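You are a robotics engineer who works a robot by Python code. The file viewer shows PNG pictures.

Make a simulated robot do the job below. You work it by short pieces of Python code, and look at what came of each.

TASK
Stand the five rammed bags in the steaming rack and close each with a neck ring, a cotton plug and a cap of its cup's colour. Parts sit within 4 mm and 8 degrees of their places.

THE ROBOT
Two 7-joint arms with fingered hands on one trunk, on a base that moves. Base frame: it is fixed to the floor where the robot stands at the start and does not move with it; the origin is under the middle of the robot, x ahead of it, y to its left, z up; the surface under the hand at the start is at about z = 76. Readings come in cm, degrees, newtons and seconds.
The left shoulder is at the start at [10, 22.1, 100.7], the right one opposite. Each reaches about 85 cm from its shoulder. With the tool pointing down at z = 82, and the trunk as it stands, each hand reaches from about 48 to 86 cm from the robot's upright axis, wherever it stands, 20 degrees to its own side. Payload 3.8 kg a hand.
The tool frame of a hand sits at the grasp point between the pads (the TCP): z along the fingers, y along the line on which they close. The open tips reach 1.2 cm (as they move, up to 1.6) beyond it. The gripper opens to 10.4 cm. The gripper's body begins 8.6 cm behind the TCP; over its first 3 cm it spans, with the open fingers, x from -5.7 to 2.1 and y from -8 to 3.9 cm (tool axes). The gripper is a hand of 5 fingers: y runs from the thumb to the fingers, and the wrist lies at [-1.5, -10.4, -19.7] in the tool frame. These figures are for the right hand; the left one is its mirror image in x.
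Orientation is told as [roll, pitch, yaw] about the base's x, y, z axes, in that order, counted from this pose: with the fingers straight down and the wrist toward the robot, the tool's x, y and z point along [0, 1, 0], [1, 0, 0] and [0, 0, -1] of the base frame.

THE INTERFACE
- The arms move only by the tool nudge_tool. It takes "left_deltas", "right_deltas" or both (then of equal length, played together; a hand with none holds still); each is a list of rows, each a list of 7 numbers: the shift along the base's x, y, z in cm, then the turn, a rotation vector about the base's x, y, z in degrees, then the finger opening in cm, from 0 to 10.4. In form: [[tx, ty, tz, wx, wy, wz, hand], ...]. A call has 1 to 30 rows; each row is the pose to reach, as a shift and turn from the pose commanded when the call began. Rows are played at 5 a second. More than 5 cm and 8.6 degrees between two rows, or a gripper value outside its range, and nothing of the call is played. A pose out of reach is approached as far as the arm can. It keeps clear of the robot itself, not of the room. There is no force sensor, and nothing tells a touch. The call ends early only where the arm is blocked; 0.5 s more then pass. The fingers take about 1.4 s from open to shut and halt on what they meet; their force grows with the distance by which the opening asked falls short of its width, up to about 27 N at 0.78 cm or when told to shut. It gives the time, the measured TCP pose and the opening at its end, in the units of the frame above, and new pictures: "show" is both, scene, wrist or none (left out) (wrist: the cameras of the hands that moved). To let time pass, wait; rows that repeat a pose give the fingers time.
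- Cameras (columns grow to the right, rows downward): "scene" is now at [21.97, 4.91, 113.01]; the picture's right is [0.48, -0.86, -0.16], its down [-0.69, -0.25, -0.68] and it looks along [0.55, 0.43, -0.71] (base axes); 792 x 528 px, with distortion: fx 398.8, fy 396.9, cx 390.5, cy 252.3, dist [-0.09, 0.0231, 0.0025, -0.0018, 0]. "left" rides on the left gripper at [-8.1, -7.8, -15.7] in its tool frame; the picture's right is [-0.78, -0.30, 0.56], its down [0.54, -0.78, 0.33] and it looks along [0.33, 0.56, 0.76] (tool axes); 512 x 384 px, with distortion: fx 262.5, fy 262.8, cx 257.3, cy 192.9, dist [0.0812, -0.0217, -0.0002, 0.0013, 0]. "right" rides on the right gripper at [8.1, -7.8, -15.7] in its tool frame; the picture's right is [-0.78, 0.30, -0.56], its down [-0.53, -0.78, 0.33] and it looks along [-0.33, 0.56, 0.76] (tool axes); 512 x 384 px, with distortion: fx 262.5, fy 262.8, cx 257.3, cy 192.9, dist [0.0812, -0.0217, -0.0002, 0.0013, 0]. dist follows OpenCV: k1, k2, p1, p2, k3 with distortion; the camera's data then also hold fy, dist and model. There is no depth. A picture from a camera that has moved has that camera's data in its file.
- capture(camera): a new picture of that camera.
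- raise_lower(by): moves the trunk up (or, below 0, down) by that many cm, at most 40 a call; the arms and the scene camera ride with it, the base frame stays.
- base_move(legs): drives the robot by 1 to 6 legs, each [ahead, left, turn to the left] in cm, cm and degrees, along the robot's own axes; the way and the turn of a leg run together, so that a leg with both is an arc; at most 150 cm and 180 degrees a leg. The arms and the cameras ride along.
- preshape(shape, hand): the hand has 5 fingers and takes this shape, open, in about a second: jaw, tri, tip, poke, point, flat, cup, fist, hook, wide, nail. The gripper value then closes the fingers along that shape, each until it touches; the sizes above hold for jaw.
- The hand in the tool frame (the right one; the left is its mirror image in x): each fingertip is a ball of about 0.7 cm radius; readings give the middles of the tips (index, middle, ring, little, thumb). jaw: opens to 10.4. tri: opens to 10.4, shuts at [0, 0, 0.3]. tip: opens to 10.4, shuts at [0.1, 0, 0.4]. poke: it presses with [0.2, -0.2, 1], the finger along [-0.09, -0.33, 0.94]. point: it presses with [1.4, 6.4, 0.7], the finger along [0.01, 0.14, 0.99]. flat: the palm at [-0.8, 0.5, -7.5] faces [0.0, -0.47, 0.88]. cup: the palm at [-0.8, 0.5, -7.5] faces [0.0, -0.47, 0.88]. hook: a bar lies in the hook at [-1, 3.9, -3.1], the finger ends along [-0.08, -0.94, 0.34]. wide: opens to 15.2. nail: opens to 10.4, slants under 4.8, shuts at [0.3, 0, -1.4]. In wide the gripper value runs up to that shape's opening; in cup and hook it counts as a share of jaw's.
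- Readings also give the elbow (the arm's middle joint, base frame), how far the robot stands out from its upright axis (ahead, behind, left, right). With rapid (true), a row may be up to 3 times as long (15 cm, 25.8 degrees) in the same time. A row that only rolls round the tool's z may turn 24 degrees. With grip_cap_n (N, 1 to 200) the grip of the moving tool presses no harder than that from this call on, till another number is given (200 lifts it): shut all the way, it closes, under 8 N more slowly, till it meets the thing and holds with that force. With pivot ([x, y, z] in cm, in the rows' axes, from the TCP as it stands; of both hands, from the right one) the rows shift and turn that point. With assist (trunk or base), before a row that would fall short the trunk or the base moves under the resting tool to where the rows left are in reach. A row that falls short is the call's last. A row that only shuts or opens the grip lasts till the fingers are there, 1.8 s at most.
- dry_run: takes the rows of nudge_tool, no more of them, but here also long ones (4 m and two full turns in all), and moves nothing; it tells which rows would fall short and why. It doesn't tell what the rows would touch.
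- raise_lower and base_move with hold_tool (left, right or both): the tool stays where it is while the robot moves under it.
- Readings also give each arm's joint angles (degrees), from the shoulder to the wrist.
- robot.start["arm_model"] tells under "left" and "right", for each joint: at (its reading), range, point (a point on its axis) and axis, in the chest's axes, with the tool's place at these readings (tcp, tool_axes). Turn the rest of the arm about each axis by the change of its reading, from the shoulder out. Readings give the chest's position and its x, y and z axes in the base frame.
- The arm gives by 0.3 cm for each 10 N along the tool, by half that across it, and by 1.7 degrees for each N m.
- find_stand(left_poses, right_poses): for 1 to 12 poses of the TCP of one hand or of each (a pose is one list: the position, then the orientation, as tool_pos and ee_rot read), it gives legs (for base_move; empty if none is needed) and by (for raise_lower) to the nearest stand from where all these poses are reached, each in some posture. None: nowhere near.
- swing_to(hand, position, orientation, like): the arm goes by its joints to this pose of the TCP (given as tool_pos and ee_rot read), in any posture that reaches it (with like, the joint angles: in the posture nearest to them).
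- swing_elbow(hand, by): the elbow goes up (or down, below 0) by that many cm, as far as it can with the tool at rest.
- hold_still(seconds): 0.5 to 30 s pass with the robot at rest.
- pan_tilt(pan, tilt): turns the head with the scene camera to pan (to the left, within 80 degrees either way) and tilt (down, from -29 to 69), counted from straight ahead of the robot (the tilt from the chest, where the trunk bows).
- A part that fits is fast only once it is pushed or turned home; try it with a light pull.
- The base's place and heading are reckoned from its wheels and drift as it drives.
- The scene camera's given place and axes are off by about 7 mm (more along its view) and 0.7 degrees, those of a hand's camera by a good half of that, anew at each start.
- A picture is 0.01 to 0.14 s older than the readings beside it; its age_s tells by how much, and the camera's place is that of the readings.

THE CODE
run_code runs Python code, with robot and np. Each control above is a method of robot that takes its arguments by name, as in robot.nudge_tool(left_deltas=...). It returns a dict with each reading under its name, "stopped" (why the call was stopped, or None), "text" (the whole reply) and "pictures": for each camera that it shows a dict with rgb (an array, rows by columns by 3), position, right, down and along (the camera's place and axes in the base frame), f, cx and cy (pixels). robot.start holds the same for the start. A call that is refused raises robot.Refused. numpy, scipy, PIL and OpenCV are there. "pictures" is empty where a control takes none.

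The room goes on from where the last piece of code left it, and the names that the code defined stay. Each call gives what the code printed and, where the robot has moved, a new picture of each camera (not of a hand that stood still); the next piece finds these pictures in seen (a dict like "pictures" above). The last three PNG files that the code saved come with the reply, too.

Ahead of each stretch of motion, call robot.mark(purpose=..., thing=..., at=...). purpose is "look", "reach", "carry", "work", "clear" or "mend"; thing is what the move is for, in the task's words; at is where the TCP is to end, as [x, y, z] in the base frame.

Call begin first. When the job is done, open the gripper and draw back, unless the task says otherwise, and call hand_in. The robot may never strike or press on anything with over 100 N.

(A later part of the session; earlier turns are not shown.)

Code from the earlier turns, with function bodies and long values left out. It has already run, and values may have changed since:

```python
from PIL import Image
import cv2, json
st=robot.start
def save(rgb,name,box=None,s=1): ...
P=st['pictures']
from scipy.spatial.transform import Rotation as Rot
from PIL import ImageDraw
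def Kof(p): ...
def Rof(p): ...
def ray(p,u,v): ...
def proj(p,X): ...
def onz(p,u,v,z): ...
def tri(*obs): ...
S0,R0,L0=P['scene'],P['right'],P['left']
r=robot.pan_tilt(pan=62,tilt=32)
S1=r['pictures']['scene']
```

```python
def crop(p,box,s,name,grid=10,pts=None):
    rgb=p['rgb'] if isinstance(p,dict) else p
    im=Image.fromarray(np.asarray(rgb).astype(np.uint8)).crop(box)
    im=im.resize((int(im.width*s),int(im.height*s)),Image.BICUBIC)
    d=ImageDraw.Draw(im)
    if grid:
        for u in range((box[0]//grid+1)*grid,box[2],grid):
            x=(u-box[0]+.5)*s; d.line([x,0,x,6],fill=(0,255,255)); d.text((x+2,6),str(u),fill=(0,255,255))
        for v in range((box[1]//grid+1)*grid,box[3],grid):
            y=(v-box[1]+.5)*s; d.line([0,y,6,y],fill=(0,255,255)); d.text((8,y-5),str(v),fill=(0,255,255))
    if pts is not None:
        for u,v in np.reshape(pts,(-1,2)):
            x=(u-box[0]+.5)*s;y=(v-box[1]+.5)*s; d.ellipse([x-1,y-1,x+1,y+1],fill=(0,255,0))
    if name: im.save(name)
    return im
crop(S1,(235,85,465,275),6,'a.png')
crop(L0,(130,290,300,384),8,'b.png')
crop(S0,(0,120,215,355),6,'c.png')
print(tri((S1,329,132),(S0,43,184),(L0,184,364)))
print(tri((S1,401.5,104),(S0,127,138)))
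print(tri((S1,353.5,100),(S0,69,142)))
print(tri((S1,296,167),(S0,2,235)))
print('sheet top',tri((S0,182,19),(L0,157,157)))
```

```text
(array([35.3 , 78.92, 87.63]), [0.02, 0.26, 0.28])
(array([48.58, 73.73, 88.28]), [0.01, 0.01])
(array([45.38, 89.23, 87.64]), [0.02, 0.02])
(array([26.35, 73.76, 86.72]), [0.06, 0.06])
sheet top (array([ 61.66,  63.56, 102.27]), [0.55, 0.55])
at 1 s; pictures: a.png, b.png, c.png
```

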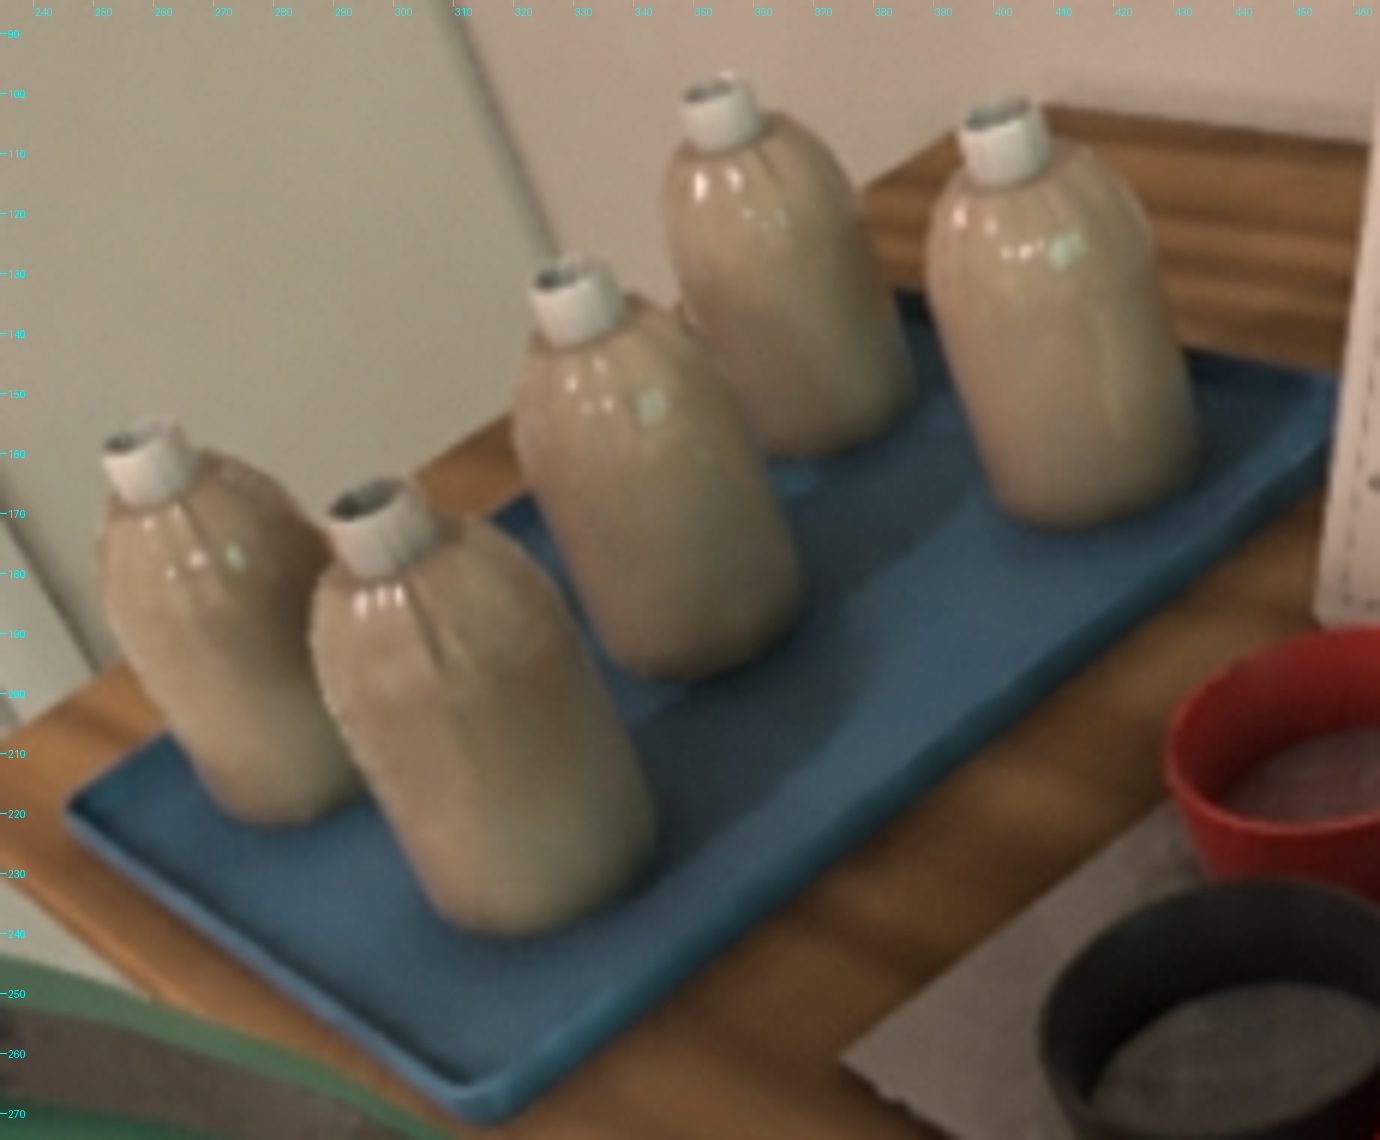

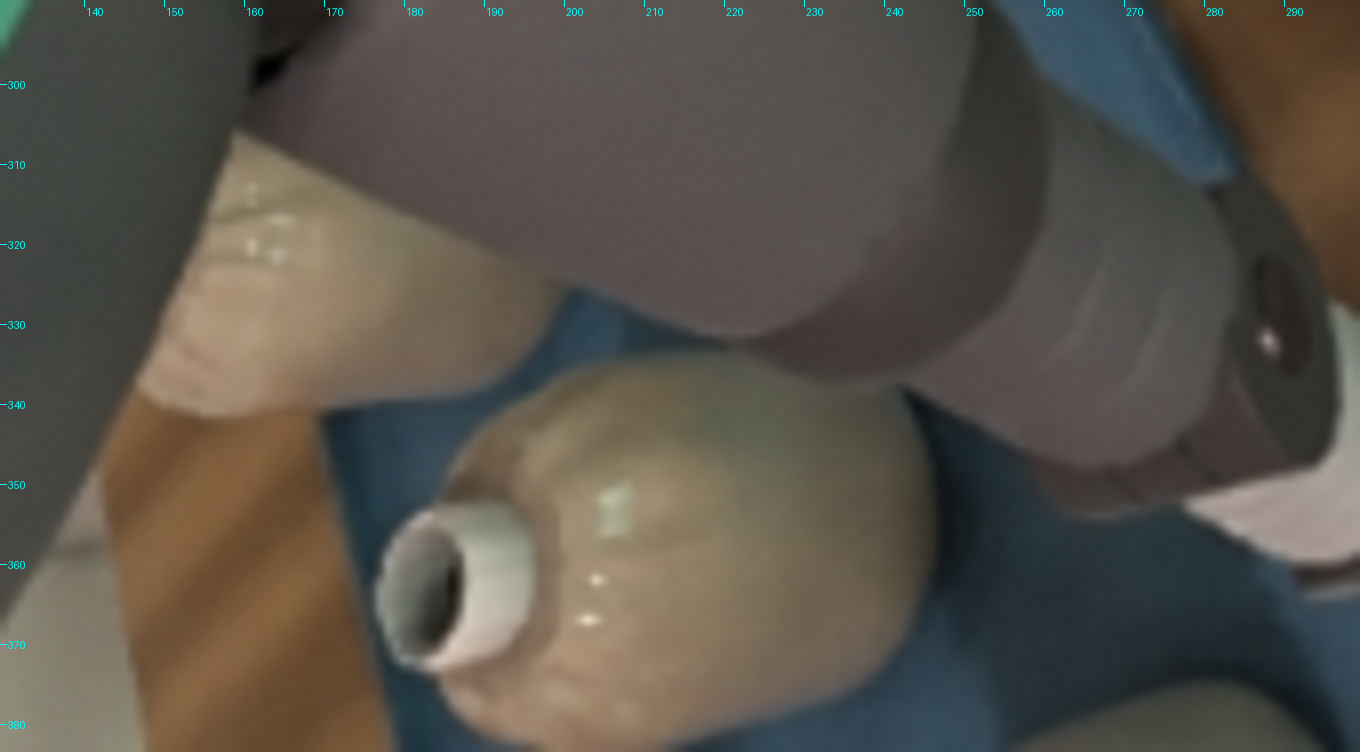

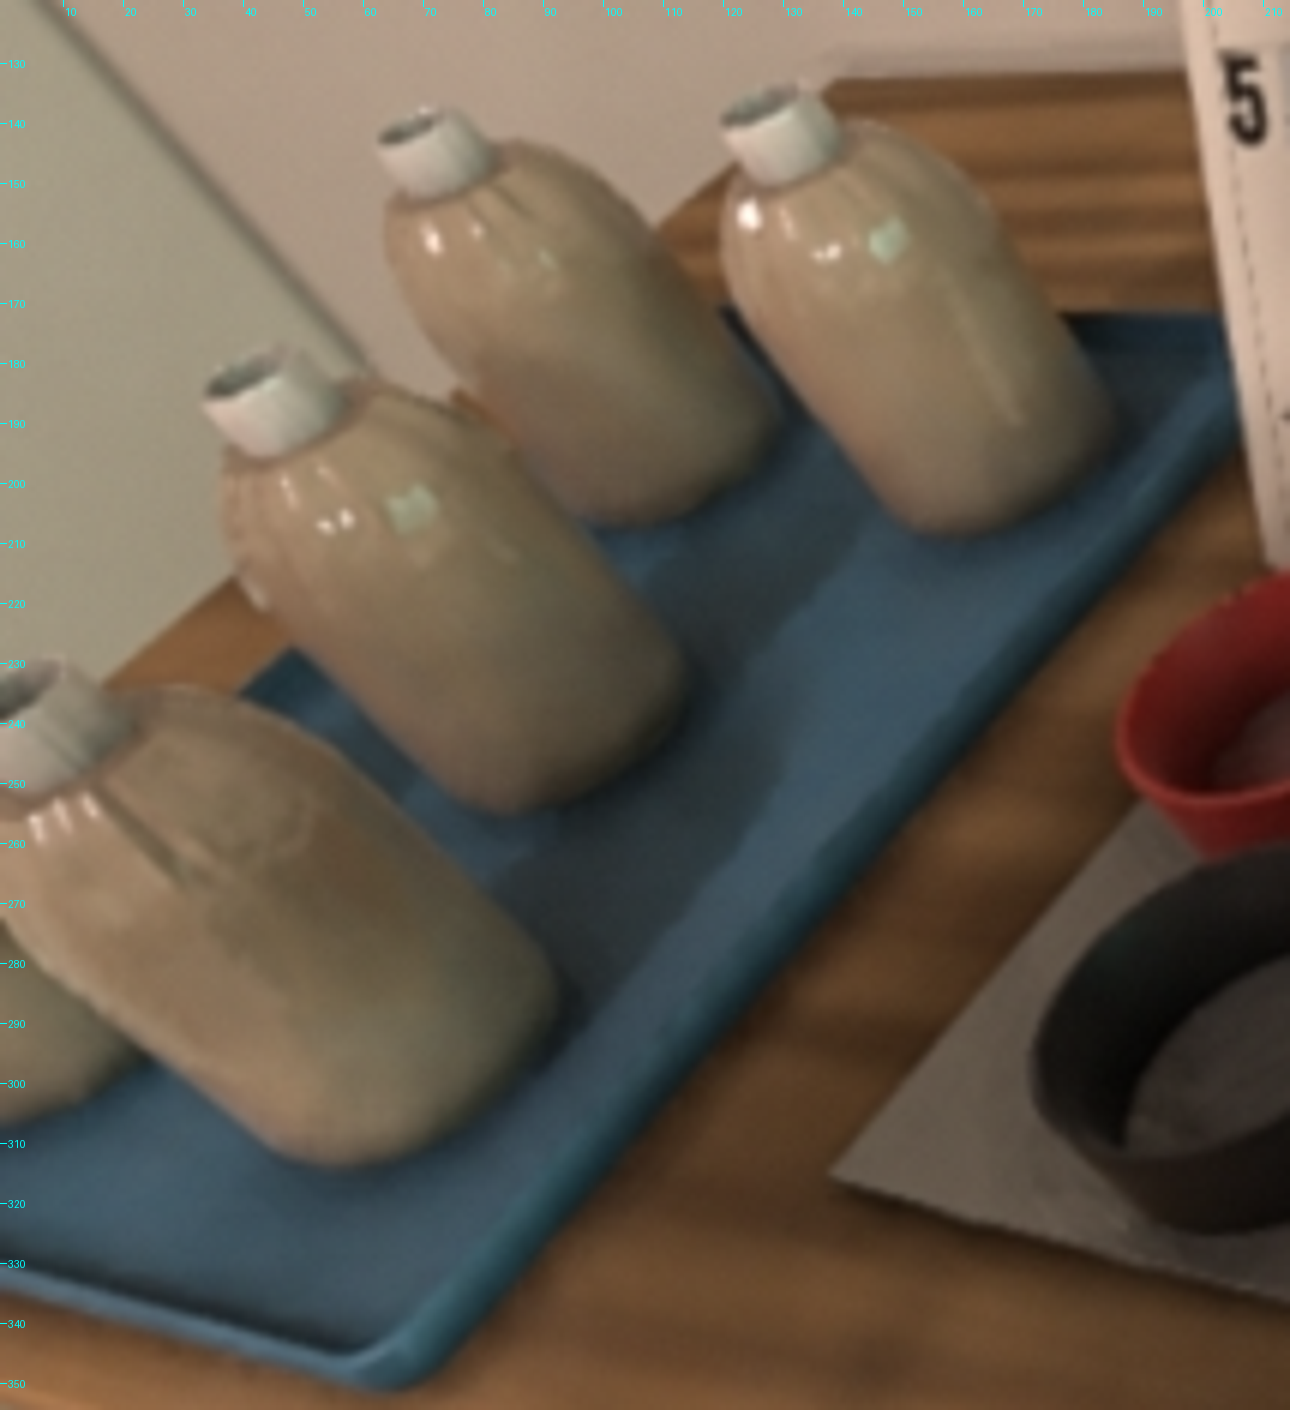

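```python
AM=st['arm_model']
R_DOWN=np.array([[0,1,0],[1,0,0],[0,0,-1.]]).T   # columns: tool x,y,z
def Rtool(rpy): return Rot.from_euler('xyz',rpy,degrees=True).as_matrix()@R_DOWN
def rpy_of(R): return Rot.from_matrix(R@R_DOWN.T).as_euler('xyz',degrees=True)
_am={h:{k:np.array(v,float) for k,v in AM[h].items()} for h in AM}
def rodr(a,t):
    K=np.array([[0,-a[2],a[1]],[a[2],0,-a[0]],[-a[1],a[0],0]]);return np.eye(3)+np.sin(t)*K+(1-np.cos(t))*K@K
def fk(h,q,full=False):
    m=_am[h];R=np.eye(3);t=np.zeros(3);pts=[];axs=[]
    for i in range(7):
        a=m['axis'][i]/np.linalg.norm(m['axis'][i]);p=m['point'][i]
        pts.append(R@p+t);axs.append(R@a)
        Ri=rodr(a,np.radians(q[i]-m['at'][i]))
        t=R@(p-Ri@p)+t;R=R@Ri
    P_=R@m['tcp']+t;Rt=R@m['tool_axes'].T
    return (P_,Rt,np.array(pts),np.array(axs)) if full else (P_,Rt)
def ik(h,Pc,Rc,q0,it=60,margin=4):
    m=_am[h];lo=m['range'][:,0]+margin;hi=m['range'][:,1]-margin;q=np.clip(np.array(q0,float),lo,hi);mid=(lo+hi)/2;half=(hi-lo)/2
    for k in range(it):
        p,R,pts,axs=fk(h,q,True)
        e=np.r_[Pc-p,20*Rot.from_matrix(Rc@R.T).as_rotvec()]
        J=np.vstack([np.cross(axs,p-pts).T,20*axs.T])
        z=(q-mid)/half
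        w=1/(1+30*np.abs(z)**12)
        Jw=J*w
        Ji=(w[:,None]*J.T)@np.linalg.inv(Jw@J.T+0.5*np.eye(6))
        dq=Ji@e
        if k<it-8: dq+= (np.eye(7)-Ji@J)@(-0.15*z**5)
        n=np.abs(dq).max()
        if n>0.3:dq*=0.3/n
        q=np.clip(q+np.degrees(dq),lo,hi)
    p,R=fk(h,q)
    err=np.linalg.norm(np.r_[Pc-p,20*Rot.from_matrix(Rc@R.T).as_rotvec()])
    marg=np.min(np.minimum(q-m['range'][:,0],m['range'][:,1]-q))
    return q,err,marg
Cp=np.array(st['chest position']);Ca=np.array(st['chest axes']).T
for h in('left','right'):
    p,R=fk(h,st[h+'_joint angles']);print(Cp+Ca@p,rpy_of(Ca@R))
bags=np.array([onz(S1,*a,88.3) for a in[(296,167),(258,157.5),(329,131),(401,103.5),(353.5,100)]]);print(bags)
cups=np.array([onz(S0,*a,78.4) for a in[(216,234),(273,242),(340,253),(206,288),(272,301)]]);print(cups)
parts0={'ring':[(531,159),(592,151),(552,226),(654,274)],'plug':[(559,140),(629,150),(608,193),(505,233),(742,344)],'cap':[(670,175),(557,199),(624,239),(522,284),(596,302)]}
for k,v in parts0.items(): print(k,np.array([onz(S0,*a,77.8) for a in v]).tolist())
print(onz(R0,258,181,77.8))
L=[[*b[:2],88,0,0,30] for b in bags]+[[*c[:2],88,0,0,-10] for c in cups]
print(robot.find_stand(left_poses=L))
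Rp=[[*c[:2],90,0,0,40] for c in cups]+[[78,11,77,0,0,10],[76,-4,77,0,0,10],[50,-11,77,0,0,0],[51,10,77,0,0,10]]
print(robot.find_stand(right_poses=Rp))
print(robot.find_stand(left_poses=L,right_poses=Rp))
```

```text
[ 36.19  47.35 108.91] [-0.05  0.12 -0.03]
[46.5  -0.44 98.38] [ 0.06 -0.03  0.  ]
[[25.83 69.85 88.3 ]
 [21.86 81.93 88.3 ]
 [35.07 77.6  88.3 ]
 [48.63 73.98 88.3 ]
 [44.72 87.27 88.3 ]]
[[42.94 51.99 78.4 ]
 [44.71 42.15 78.4 ]
 [46.27 32.01 78.4 ]
 [34.94 45.32 78.4 ]
 [36.83 35.46 78.4 ]]
ring [[73.31250147154276, 15.630017908057004, 77.8], [77.93143695683666, 7.7757768152581015, 77.8], [60.03736041438019, 9.50091617833214, 77.8], [56.297914852329484, -2.24321807124352, 77.8]]
plug [[79.60401841877328, 12.926434222544197, 77.8], [79.74084264380784, 2.872115502545285, 77.8], [68.62810562608428, 4.25271738910564, 77.8], [56.947974695810686, 14.44482608529148, 77.8], [50.39153088307019, -10.294874473501764, 77.8]]
cap [[75.1431242927521, -2.778277373943875, 77.8], [65.3272198873274, 10.089879979868837, 77.8], [60.62285425337294, 1.3308964394365885, 77.8], [49.96404423514555, 10.308347328985302, 77.8], [50.38179548340236, 2.709059038352917, 77.8]]
[67.51 -7.63 77.8 ]
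{'stopped': None, 'text': 'legs: [[-7.5, 22.5, 0.0]]\nby: -10.0', 'legs': [[-7.5, 22.5, 0.0]], 'by': -10.0, 'pictures': {}}
{'stopped': None, 'text': 'legs: [[7.5, 22.5, 0.0], [0.0, 0.0, 15.0]]\nby: 10.0', 'legs': [[7.5, 22.5, 0.0], [0.0, 0.0, 15.0]], 'by': 10.0, 'pictures': {}}
{'stopped': None, 'text': 'legs: [[0.0, 22.5, 0.0], [0.0, 0.0, 15.0]]\nby: 10.0', 'legs': [[0.0, 22.5, 0.0], [0.0, 0.0, 15.0]], 'by': 10.0, 'pictures': {}}
at 1 s; pictures: scene
```

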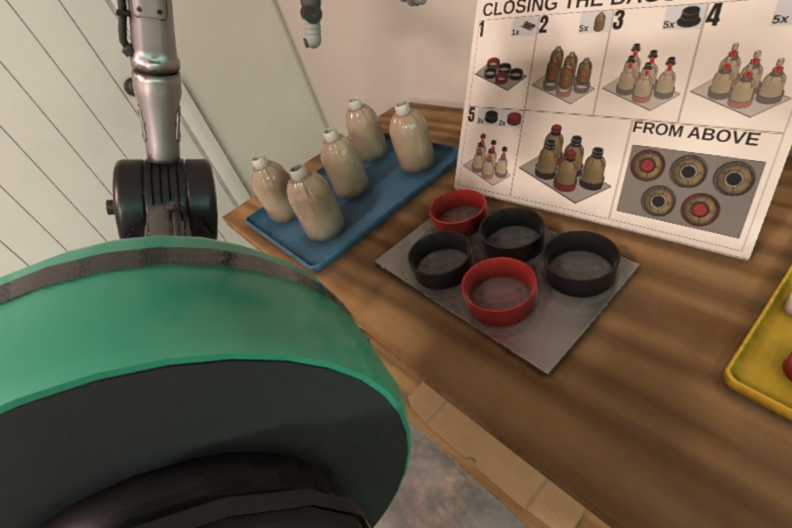

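```python
import time
def chest_at(x,y,hd,up,bow=18.5,cx=6.19):
    Rz=Rot.from_euler('z',hd,degrees=True).as_matrix()
    return np.array([x,y,0])+Rz@np.array([cx,0,101.86+up]),Rz@Rot.from_euler('y',bow,degrees=True).as_matrix()
qL=np.array(st['left_joint angles']);qR=np.array(st['right_joint angles'])
def ikw(h,Pw,rpy,ch,q0,it=40):
    return ik(h,ch[1].T@(np.array(Pw)-ch[0]),ch[1].T@Rtool(rpy),q0,it)
t=time.time()
ch=chest_at(-2,24,10,15)
for h,q0,pts in(('left',qL,[[*b[:2],87.5] for b in bags]+[[*c[:2],z] for c in cups[[0,2,3,4]] for z in (87.5,103)]),('right',qR,[[*c[:2],z] for c in cups[[0,2,3,4]] for z in (90,96)]+[[80,13,77.5],[76,-4,77],[50,-11,77],[51,10,77]])):
    for p in pts:
        s=''
        for yaw in(-45,-20,0,20,45,70,90):
            q,e,m=ikw(h,p,[0,0,yaw],ch,q0)
            s+=' %5s'%('%d'%m if e<0.3 else 'x')
        print(h,np.round(p),s)
print(time.time()-t)
```

```text
left [26. 70. 88.]     22    12     5     x     x     x     x
left [22. 82. 88.]     27    33    27    19    12     9    10
left [35. 78. 88.]     37    38    29    22    18    19    24
left [49. 74. 88.]     38    44    45    39    35    26    15
left [45. 87. 88.]     29    39    43    44    41    33    26
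left [43. 52. 88.]     23    15    11    10    13     7     4
left [ 43.  52. 103.]     23    14    10     9    13     9     4
left [46. 32. 88.]     27    22    22     x     x     x     x
left [ 46.  32. 103.]      8     5     x     x     x     x     x
left [35. 45. 88.]      x     x     x     x     x     x     x
left [ 35.  45. 103.]      x     x     x     x     x     4     x
left [37. 35. 88.]      6     x     x     5     x     x     x
left [ 37.  35. 103.]      5     x     x     x     x     x     x
right [43. 52. 90.]      x     x     9    16    23    25     x
right [43. 52. 96.]      x     x     9    16    24    25     x
right [46. 32. 90.]     23    26    24    20    21    15     x
right [46. 32. 96.]     22    26    23    19    19     9     x
right [35. 45. 90.]      x     8    14    21    26    28    15
right [35. 45. 96.]      x     8    15    23    25    26     9
right [37. 35. 90.]     16    22    18    13    11    14     4
right [37. 35. 96.]     18    25    17    12     9    13     x
right [80. 13. 78.]      x    21    29     x     x     x     x
right [76 -4 77]     41    41    23     x     x     x     x
right [ 50 -11  77]     13    10    18     x     x     x     x
right [51 10 77]     26    14     8    14    19     x     x
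5.713681697845459
at 1 s; pictures: none, as the robot has not moved
```

```python
def fkb(h,Q):
    m=_am[h];N=len(Q);R=np.tile(np.eye(3),(N,1,1));t=np.zeros((N,3));pts=[];axs=[]
    for i in range(7):
        a=m['axis'][i]/np.linalg.norm(m['axis'][i]);p=m['point'][i]
        pts.append(R@p+t);axs.append(R@a)
        K=np.array([[0,-a[2],a[1]],[a[2],0,-a[0]],[-a[1],a[0],0]]);th=np.radians(Q[:,i]-m['at'][i])[:,None,None]
        Ri=np.eye(3)+np.sin(th)*K+(1-np.cos(th))*(K@K)
        t=np.einsum('nij,nj->ni',R,p-Ri@p)+t;R=R@Ri
    return R@m['tcp']+t,R@m['tool_axes'].T,np.stack(pts,1),np.stack(axs,1)
def ikb(h,Pc,Rc,q0,it=40,margin=1):
    m=_am[h];lo=m['range'][:,0]+margin;hi=m['range'][:,1]-margin;N=len(Pc)
    Q=np.clip(np.broadcast_to(np.array(q0,float),(N,7)).copy(),lo,hi);mid=(lo+hi)/2;half=(hi-lo)/2
    for k in range(it+1):
        p,R,pts,axs=fkb(h,Q)
        e=np.c_[Pc-p,20*Rot.from_matrix(Rc@R.transpose(0,2,1)).as_rotvec()]
        if k==it:break
        J=np.concatenate([np.cross(axs,p[:,None]-pts),20*axs],2).transpose(0,2,1)
        z=(Q-mid)/half;w=1/(1+30*np.abs(z)**12)
        JT=w[:,:,None]*J.transpose(0,2,1)
        Ji=JT@np.linalg.inv(J@JT+0.5*np.eye(6))
        dq=np.einsum('nij,nj->ni',Ji,e)
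        if k<it-6:
            dq+=np.einsum('nij,nj->ni',np.eye(7)-Ji@J,-0.2*z**5)
        n=np.abs(dq).max(1,keepdims=True);dq*=np.minimum(1,0.3/np.maximum(n,1e-9))
        Q=np.clip(Q+np.degrees(dq),lo,hi)
    return Q,np.linalg.norm(e,axis=1),np.minimum(Q-m['range'][:,0],m['range'][:,1]-Q).min(1),pts
yaws=np.array([-40,-20,0,20,40,60])
RY=np.array([Rtool([0,0,y]) for y in yaws])
Lp=np.array([[*b[:2],87.5] for b in bags[[0,3,4]]]+[[*c[:2],z] for c in cups[[0,2,3,4]] for z in (87.5,100)])
Rp=np.array([[*c[:2],z] for c in cups[[0,2,3,4]] for z in (93,)]+[[80,13,77.5],[80,3,77.5],[50,-11,77],[51,10,77]])
import itertools
stands=list(itertools.product([-14,-9,-4],[14,20,26],[12,22,32],[5,12,20]))
def evalst(h,pts,q0,stands,**kw):
    Pc=[];Rc=[]
    for s in stands:
        c,A=chest_at(*s,**kw)
        for p in pts:
            for R in RY: Pc.append(A.T@(p-c));Rc.append(A.T@R)
    Q,e,m,_=ikb(h,np.array(Pc),np.array(Rc),q0,30)
    m=np.where(e<0.3,m,-e).reshape(len(stands),len(pts),len(RY));return m
t=time.time()
mL=evalst('left',Lp,qL,stands);mR=evalst('right',Rp,qR,stands)
sL=mL.max(2).min(1);sR=mR.max(2).min(1)
for i in np.argsort(-np.minimum(sL,sR))[:14]: print(stands[i],np.round(mL[i].max(1)),np.round(mR[i].max(1)))
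print(time.time()-t)
```

```text
(-4, 14, 12, 5) [32. 42. 44. 36. 38. 15. 16. 12. 19.  9. 15.] [ 9. 38. 23. 31. 15. 33. 17. 24.]
(-4, 20, 12, 12) [30. 48. 48. 30. 30. 30.  9.  8.  9.  9.  9.] [22. 31. 34. 26. 16. 27. 28. 26.]
(-4, 20, 12, 5) [29. 42. 45. 29. 35.  8.  9.  7. 14.  8. 14.] [23. 29. 34. 26. 30. 39. 20. 22.]
(-4, 14, 22, 12) [37. 47. 49. 42. 24. 39.  2. 21. 21. 18. 18.] [26. 29. 36. 28. 41. 43. 19. 22.]
(-4, 14, 22, 20) [41. 56. 43. 45. 39. 44.  1. 25. 20. 23. 17.] [24. 31. 34. 28. 10. 32. 28. 26.]
(-4, 14, 22, 5) [37. 16. 14. 22. 23.  2.  1. 20. 26. 17. 18.] [26. 30. 36. 25. 43. 44. 14. 19.]
(-4, 26, 12, 12) [18. 47. 47. 25. 25. 32. -0.  5.  6. 10. 11.] [34. 25. 26. 23. 23. 29. 31. 25.]
(-4, 14, 12, 12) [34. 48. 49. 37. 37. 29. 16. 13. 14. 10. 10.] [10. 38. 22. 29. -1. 23. 26. 28.]
(-4, 26, 12, 5) [17. 42. 45. 24. 29. -1. -1.  4. 11.  9. 14.] [33. 23. 28. 21. 36. 40. 23. 19.]
(-4, 26, 12, 20) [23. 50. 49. 29. 24. 37. -1. 15.  4. 19.  9.] [33. 26. 27. 24. -1. -1. 33. 27.]
(-4, 20, 12, 20) [34. 50. 51. 34. 29. 34.  7. 13.  7. 17.  7.] [21. 33. 32. 28. -2. -1. 30. 25.]
(-4, 14, 12, 20) [39. 52. 54. 41. 36. 34. 28. 18. 12. 16.  9.] [ 9. 37. 21. 31. -3. -1. 21. 29.]
(-9, 20, 12, 5) [33. 25. 28. 39. 27.  3.  3. 17. 23. 17. 18.] [20. 38. 36. 28. -4. -2. 27. 29.]
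(-9, 14, 12, 5) [35. 23. 20. 38. 30.  9. 10. 22. 28. 19. 25.] [ 7. 43. 24. 37. -4. -2. 25. 33.]
3.8506128787994385
at 1 s; pictures: none, as the robot has not moved
```

```python
LOG=[]
def keep(r,tag):
    global last
    last=r
    for k,p in r.get('pictures',{}).items():
        p['cam']=k;p['tag']=tag;p['rd']={a:b for a,b in r.items() if a not in('pictures','text')};LOG.append(p)
    return r
keep(st,'start');keep(r,'pan')
robot.mark(purpose="reach",thing="the first rammed bag (working height)",at=[36.3,47.3,121.0])
r=keep(robot.raise_lower(by=12),'raise');print(r['text'])
```

```text
time: 3.5
left_tool_pos: [36.39, 47.38, 120.82]
left_ee_rot: [0.1, -0.1, -0.1]
left_finger_gap: 10.34
left_shape: jaw
left_fingertips: [[-0.61, 5.83, 0.38], [1.11, 5.89, 0.38], [2.88, 6.05, 0.01], [4.34, 5.75, -1.95], [-0.03, -5.87, 0.17]]
left_joint angles: [22.8, 82.3, 41.6, 104.6, 87.7, -109.9, 10.0]
left_elbow: [7.9, 51.41, 112.91]
right_tool_pos: [46.77, -0.56, 110.29]
right_ee_rot: [0.2, 0.1, 0.0]
right_finger_gap: 10.35
right_shape: jaw
right_fingertips: [[0.6, 5.79, 0.33], [-1.12, 5.89, 0.46], [-2.79, 5.97, 0.04], [-4.35, 5.72, -1.89], [0.01, -5.93, 0.16]]
right_joint angles: [109.8, 28.0, -74.7, 111.1, -110.1, 100.0, -101.6]
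right_elbow: [31.79, -33.04, 120.68]
trunk travel left (down, up): [-22.4, 23.2]
robot x, y, heading: [-0.06, -0.04, 0.2]
stands out: [54.3, 31.6, 57.2, 39.5]
chest position: [1.36, 0.1, 114.94]
chest axes: [[0.9894, -0.0001, -0.145], [0.0001, 1.0, -0.0002], [0.145, 0.0002, 0.9894]]
head pan, tilt: [62.0, 31.9]
at 4 s; pictures: scene, right, left
```

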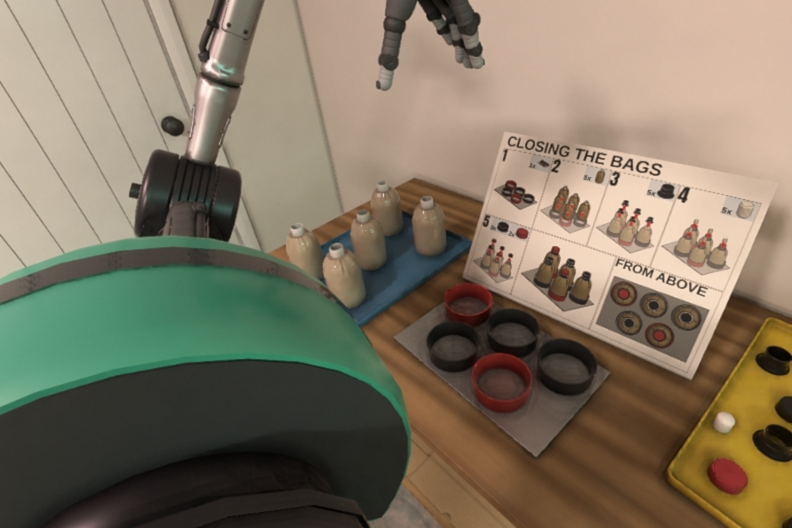

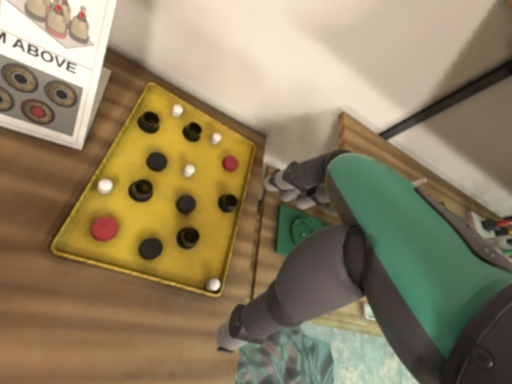

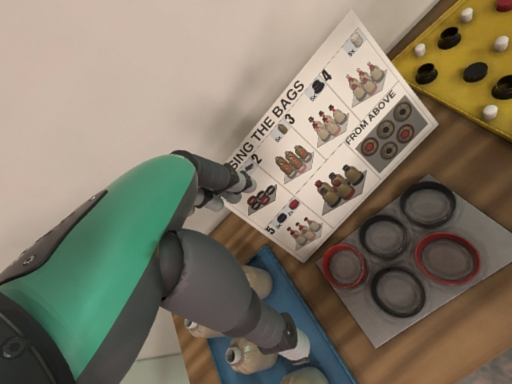

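```python
def keepseen(tag):
    out={}
    for k,p in seen.items():
        p=dict(p);p['cam']=k;p['tag']=tag;p['rd']={a:b for a,b in last.items() if a not in('pictures','text')};LOG.append(p);out[k]=p
    return out
V2=keepseen('raised')
qL=np.array(r['left_joint angles']);qR=np.array(r['right_joint angles'])
def ikmulti(h,Pc,Rc,seeds,it=30):
    best=None
    for q0 in seeds:
        Q,e,m,pts=ikb(h,Pc,Rc,q0,it);s=np.where(e<0.3,m,-e)
        if best is None: best=[Q,s,pts]
        else:
            k=s>best[1];best[0][k]=Q[k];best[1][k]=s[k];best[2][k]=pts[k]
    return best
mir=np.array([1,1,-1,1,-1,-1,-1])
seedL=[qL,qR*mir,[60,60,50,90,90,-90,50]];seedR=[np.array(s)*mir for s in seedL]
def evalst(h,pts,stands,**kw):
    Pc=[];Rc=[]
    for s in stands:
        c,A=chest_at(*s,**kw)
        for p in pts:
            for R in RY: Pc.append(A.T@(p-c));Rc.append(A.T@R)
    Q,s,_=ikmulti(h,np.array(Pc),np.array(Rc),seedL if h=='left' else seedR)
    return s.reshape(len(stands),len(pts),len(RY))
e1,e2=onz(S0,0,356,75.5),onz(S0,560,527,75.5);n_=np.array([e1[1]-e2[1],e2[0]-e1[0]]);n_/=np.linalg.norm(n_);print(e1,e2,n_,n_@e1[:2])
stands=[(x,y,hd,13.08) for x,y,hd in itertools.product([-6,-3,0],[10,14,18,22],[12,18,24])]
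mL=evalst('left',Lp,stands,bow=8.3,cx=1.4);mR=evalst('right',Rp,stands,bow=8.3,cx=1.4)
sL=mL.max(2).min(1);sR=mR.max(2).min(1)
for i in np.argsort(-np.minimum(sL,sR))[:16]: print(stands[i][:3],'%.1f'%(n_@(e1[:2]-stands[i][:2])),np.round(mL[i].max(1)),np.round(mR[i].max(1)))
```

```text
[14.76 69.74 75.5 ] [29.71  0.88 75.5 ] [0.98 0.21] 29.218992529507414
(-3, 22, 24) 27.5 [39. 47. 49. 41. 38. 38. 39. 25. 25. 27. 28.] [39. 25. 31. 24. 25. 30. 36. 31.]
(0, 14, 24) 26.2 [45. 50. 37. 42. 38. 42. 39. 25. 25. 22. 23.] [25. 30. 35. 29. 38. 43. 34. 23.]
(0, 18, 24) 25.4 [38. 48. 49. 40. 37. 43. 40. 22. 21. 22. 24.] [33. 27. 33. 25. 44. 43. 33. 27.]
(0, 22, 24) 24.5 [35. 47. 51. 40. 38. 41. 40. 19. 18. 23. 24.] [41. 23. 29. 23. 43. 43. 33. 22.]
(0, 18, 18) 25.4 [40. 52. 50. 40. 37. 37. 36. 17. 16. 20. 22.] [24. 31. 35. 29. 27. 35. 37. 28.]
(-3, 18, 24) 28.3 [46. 49. 40. 42. 38. 42. 40. 28. 27. 27. 27.] [33. 30. 36. 27. 14. 27. 35. 29.]
(0, 22, 18) 24.5 [32. 51. 54. 36. 35. 37. 37. 14. 13. 21. 23.] [32. 25. 29. 26. 33. 38. 37. 31.]
(0, 14, 18) 26.2 [42. 54. 46. 45. 36. 37. 36. 20. 20. 19. 19.] [16. 35. 28. 31.  9. 32. 36. 24.]
(0, 22, 12) 24.5 [29. 53. 50. 30. 30. 32. 31. 10.  9. 19. 13.] [24. 30. 33. 25. -1. 10. 42. 30.]
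(-3, 14, 24) 29.2 [45. 51.  9. 42. 38. 44. 39. 32. 31. 29. 28.] [25. 34. 37. 29. -1. 24. 36. 27.]
(0, 10, 24) 27.1 [44. 50. -1. 44. 38. 42. 39. 30. 29. 24. 23.] [16. 38. 28. 32. 28. 43. 30. 25.]
(-3, 22, 18) 27.5 [36. 50. 54. 40. 37. 43. 40. 21. 20. 25. 24.] [32. 30. 32. 26. -1. -1. 42. 31.]
(0, 10, 18) 27.1 [41. 53. 26. 48. 38. 38. 38. 25. 24. 19. 18.] [ 6. 41. 20. 35. -1. 31. 29. 27.]
(0, 18, 12) 25.4 [35. 52. 46. 35. 34. 31. 30. 12. 11. 18. 10.] [16. 33. 28. 27. -1. 10. 43. 30.]
(-3, 18, 18) 28.3 [44. 51. 51. 43. 38. 43. 39. 23. 22. 22. 23.] [24. 33. 37. 30. -2. -1. 38. 31.]
(-6, 22, 24) 30.4 [45. 50. 43. 43. 38. 34. 35. 32. 31. 34. 33.] [38. 29. 34. 24. -2. -1. 40. 31.]
at 4 s; pictures: none, as the robot has not moved
```

```python
robot.mark(purpose="reach",thing="the rammed bags and the steaming rack (stand)",at=[10.4,80.1,120.8])
r=keep(robot.base_move(legs=[[1.2,22.4,23.8]]),'base');print(r['stopped'])
r=keep(robot.pan_tilt(pan=12,tilt=40),'pan2');print(r['text'])
```

```text
None
time: 7.4
left_tool_pos: [9.77, 79.67, 120.97]
left_ee_rot: [0.0, -0.2, 24.6]
left_finger_gap: 10.34
left_shape: jaw
left_fingertips: [[-0.61, 5.83, 0.38], [1.11, 5.89, 0.38], [2.88, 6.05, 0.01], [4.34, 5.75, -1.95], [-0.03, -5.87, 0.17]]
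left_joint angles: [22.8, 82.7, 41.5, 104.3, 87.9, -109.7, 9.9]
left_elbow: [-17.78, 71.34, 113.32]
right_tool_pos: [39.14, 40.61, 110.31]
right_ee_rot: [0.0, 0.2, 24.9]
right_finger_gap: 10.35
right_shape: jaw
right_fingertips: [[0.6, 5.79, 0.33], [-1.12, 5.89, 0.46], [-2.79, 5.97, 0.04], [-4.35, 5.72, -1.89], [0.01, -5.93, 0.16]]
right_joint angles: [109.9, 27.8, -74.7, 110.9, -110.0, 100.2, -101.8]
right_elbow: [39.19, 4.78, 120.88]
trunk travel left (down, up): [-22.3, 23.4]
robot x, y, heading: [-3.22, 21.55, 24.7]
stands out: [54.2, 36.6, 57.2, 39.4]
chest position: [-2.24, 22.04, 115.04]
chest axes: [[0.8986, 0.4146, -0.1437], [-0.4189, 0.908, -0.0001], [0.1304, 0.0603, 0.9896]]
head pan, tilt: [11.9, 40.1]
at 7 s; pictures: scene, right, left
```

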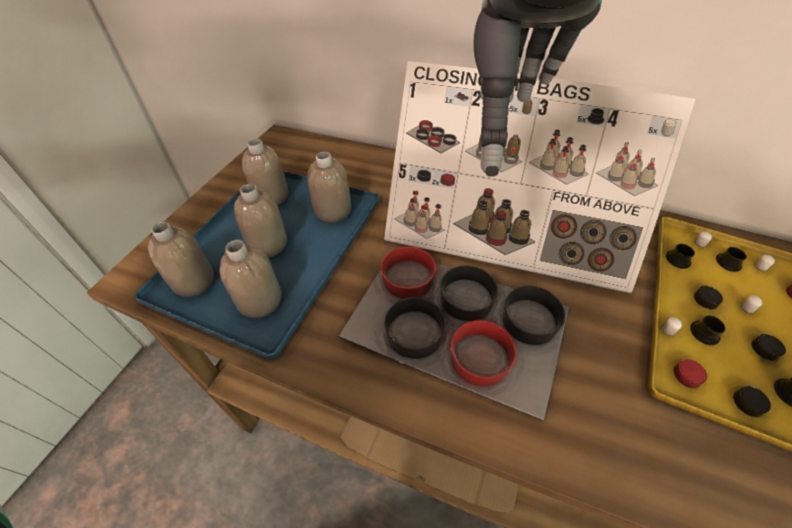

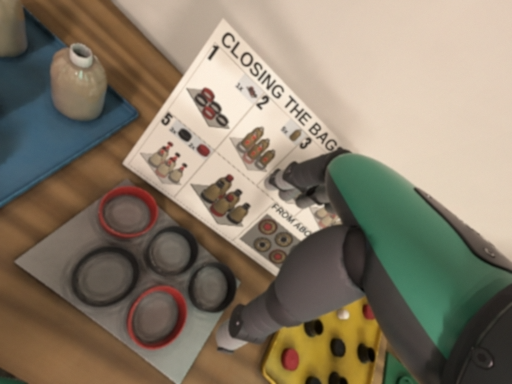

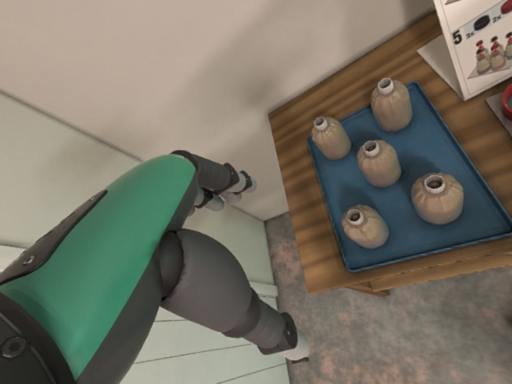

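```python
V3=keepseen('stand')
for i,p in enumerate(LOG): print(i,p['cam'],p['tag'],p['position'],p['age_s'])
S2,R2,L2=V2['scene'],V2['right'],V2['left'];S3,R3,L3=V3['scene'],V3['right'],V3['left']
TL=tri((S3,407.5,61.5),(S2,503,132),(R3,223,19));TR=tri((S3,695,98),(S2,779,181),(L2,351,11));BL=tri((S3,385,240),(S2,463,276),(R3,123,162),(L2,303,262));BR=tri((S3,633,292),(S2,693,379),(L2,439,125),(R2,81,149))
for a in(TL,TR,BL,BR):print(a)
def rect(p,O,U,V,w,h,res):
    a,b=np.meshgrid(np.arange(int(w/res))*res,np.arange(int(h/res))*res)
    X=O+a[...,None]*U+b[...,None]*V
    uv=proj(p,X.reshape(-1,3)).reshape(*a.shape,2).astype(np.float32)
    c=((X-p['position'])@Rof(p).T);bad=(c[...,2]<1)|(np.hypot(c[...,0],c[...,1])>1.5*c[...,2])
    uv[bad]=-100
    return cv2.remap(np.asarray(p['rgb']),uv[...,0],uv[...,1],cv2.INTER_CUBIC)
U=TR[0]-TL[0]+BR[0]-BL[0];U/=np.linalg.norm(U);V=BL[0]-TL[0]+BR[0]-TR[0];V-=U*(U@V);V/=np.linalg.norm(V);O=TL[0]-2*U-2*V
PICS=[S0,R0,L0,S1,S2,R2,L2,S3,R3,L3]
ims=[rect(p,O,U,V,46,34,0.1) for p in PICS]
Image.fromarray(np.vstack([np.hstack(ims[i:i+4]) if i<8 else np.hstack(ims[8:]+[ims[0]*0]*2) for i in(0,4,8)])).save('a.png')
ims=[rect(p,np.array([90,110,75.5]),np.array([0,-1,0]),np.array([-1,0,0]),130,85,0.2) for p in PICS]
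Image.fromarray(np.vstack([np.hstack(ims[i:i+3]) if i<9 else np.hstack(ims[9:]+[ims[0]*0]*2) for i in(0,3,6,9)])).save('b.png')
```

```text
0 scene start [ 21.97   4.91 113.01] 0.03
1 right start [ 38.59   7.66 114.14] 0.025
2 left start [ 28.49  39.28 124.67] 0.021
3 scene pan [ 18.19   8.54 113.96] 0.037
4 scene raised [ 10.98   8.55 128.95] 0.038
5 right raised [ 38.84   7.71 126.01] 0.033
6 left raised [ 28.54  39.24 136.41] 0.03
7 scene base [  2.81  33.94 128.96] 0.034
8 scene pan2 [  9.44  29.49 127.02] 0.018
9 scene stand [  9.44  29.49 127.02] 0.018
10 right stand [ 28.5   44.65 126.11] 0.046
11 left stand [  6.02  69.23 136.51] 0.042
(array([ 62.81,  65.92, 101.17]), [0.58, 0.23, 0.77])
(array([ 75.14,  25.67, 101.61]), [0.56, 0.34, 0.31])
(array([48.59, 61.23, 74.71]), [0.49, 0.21, 0.59, 0.26])
(array([61.77, 20.61, 74.69]), [0.44, 0.2, 0.64, 0.48])
at 7 s; pictures: a.png, b.png
```

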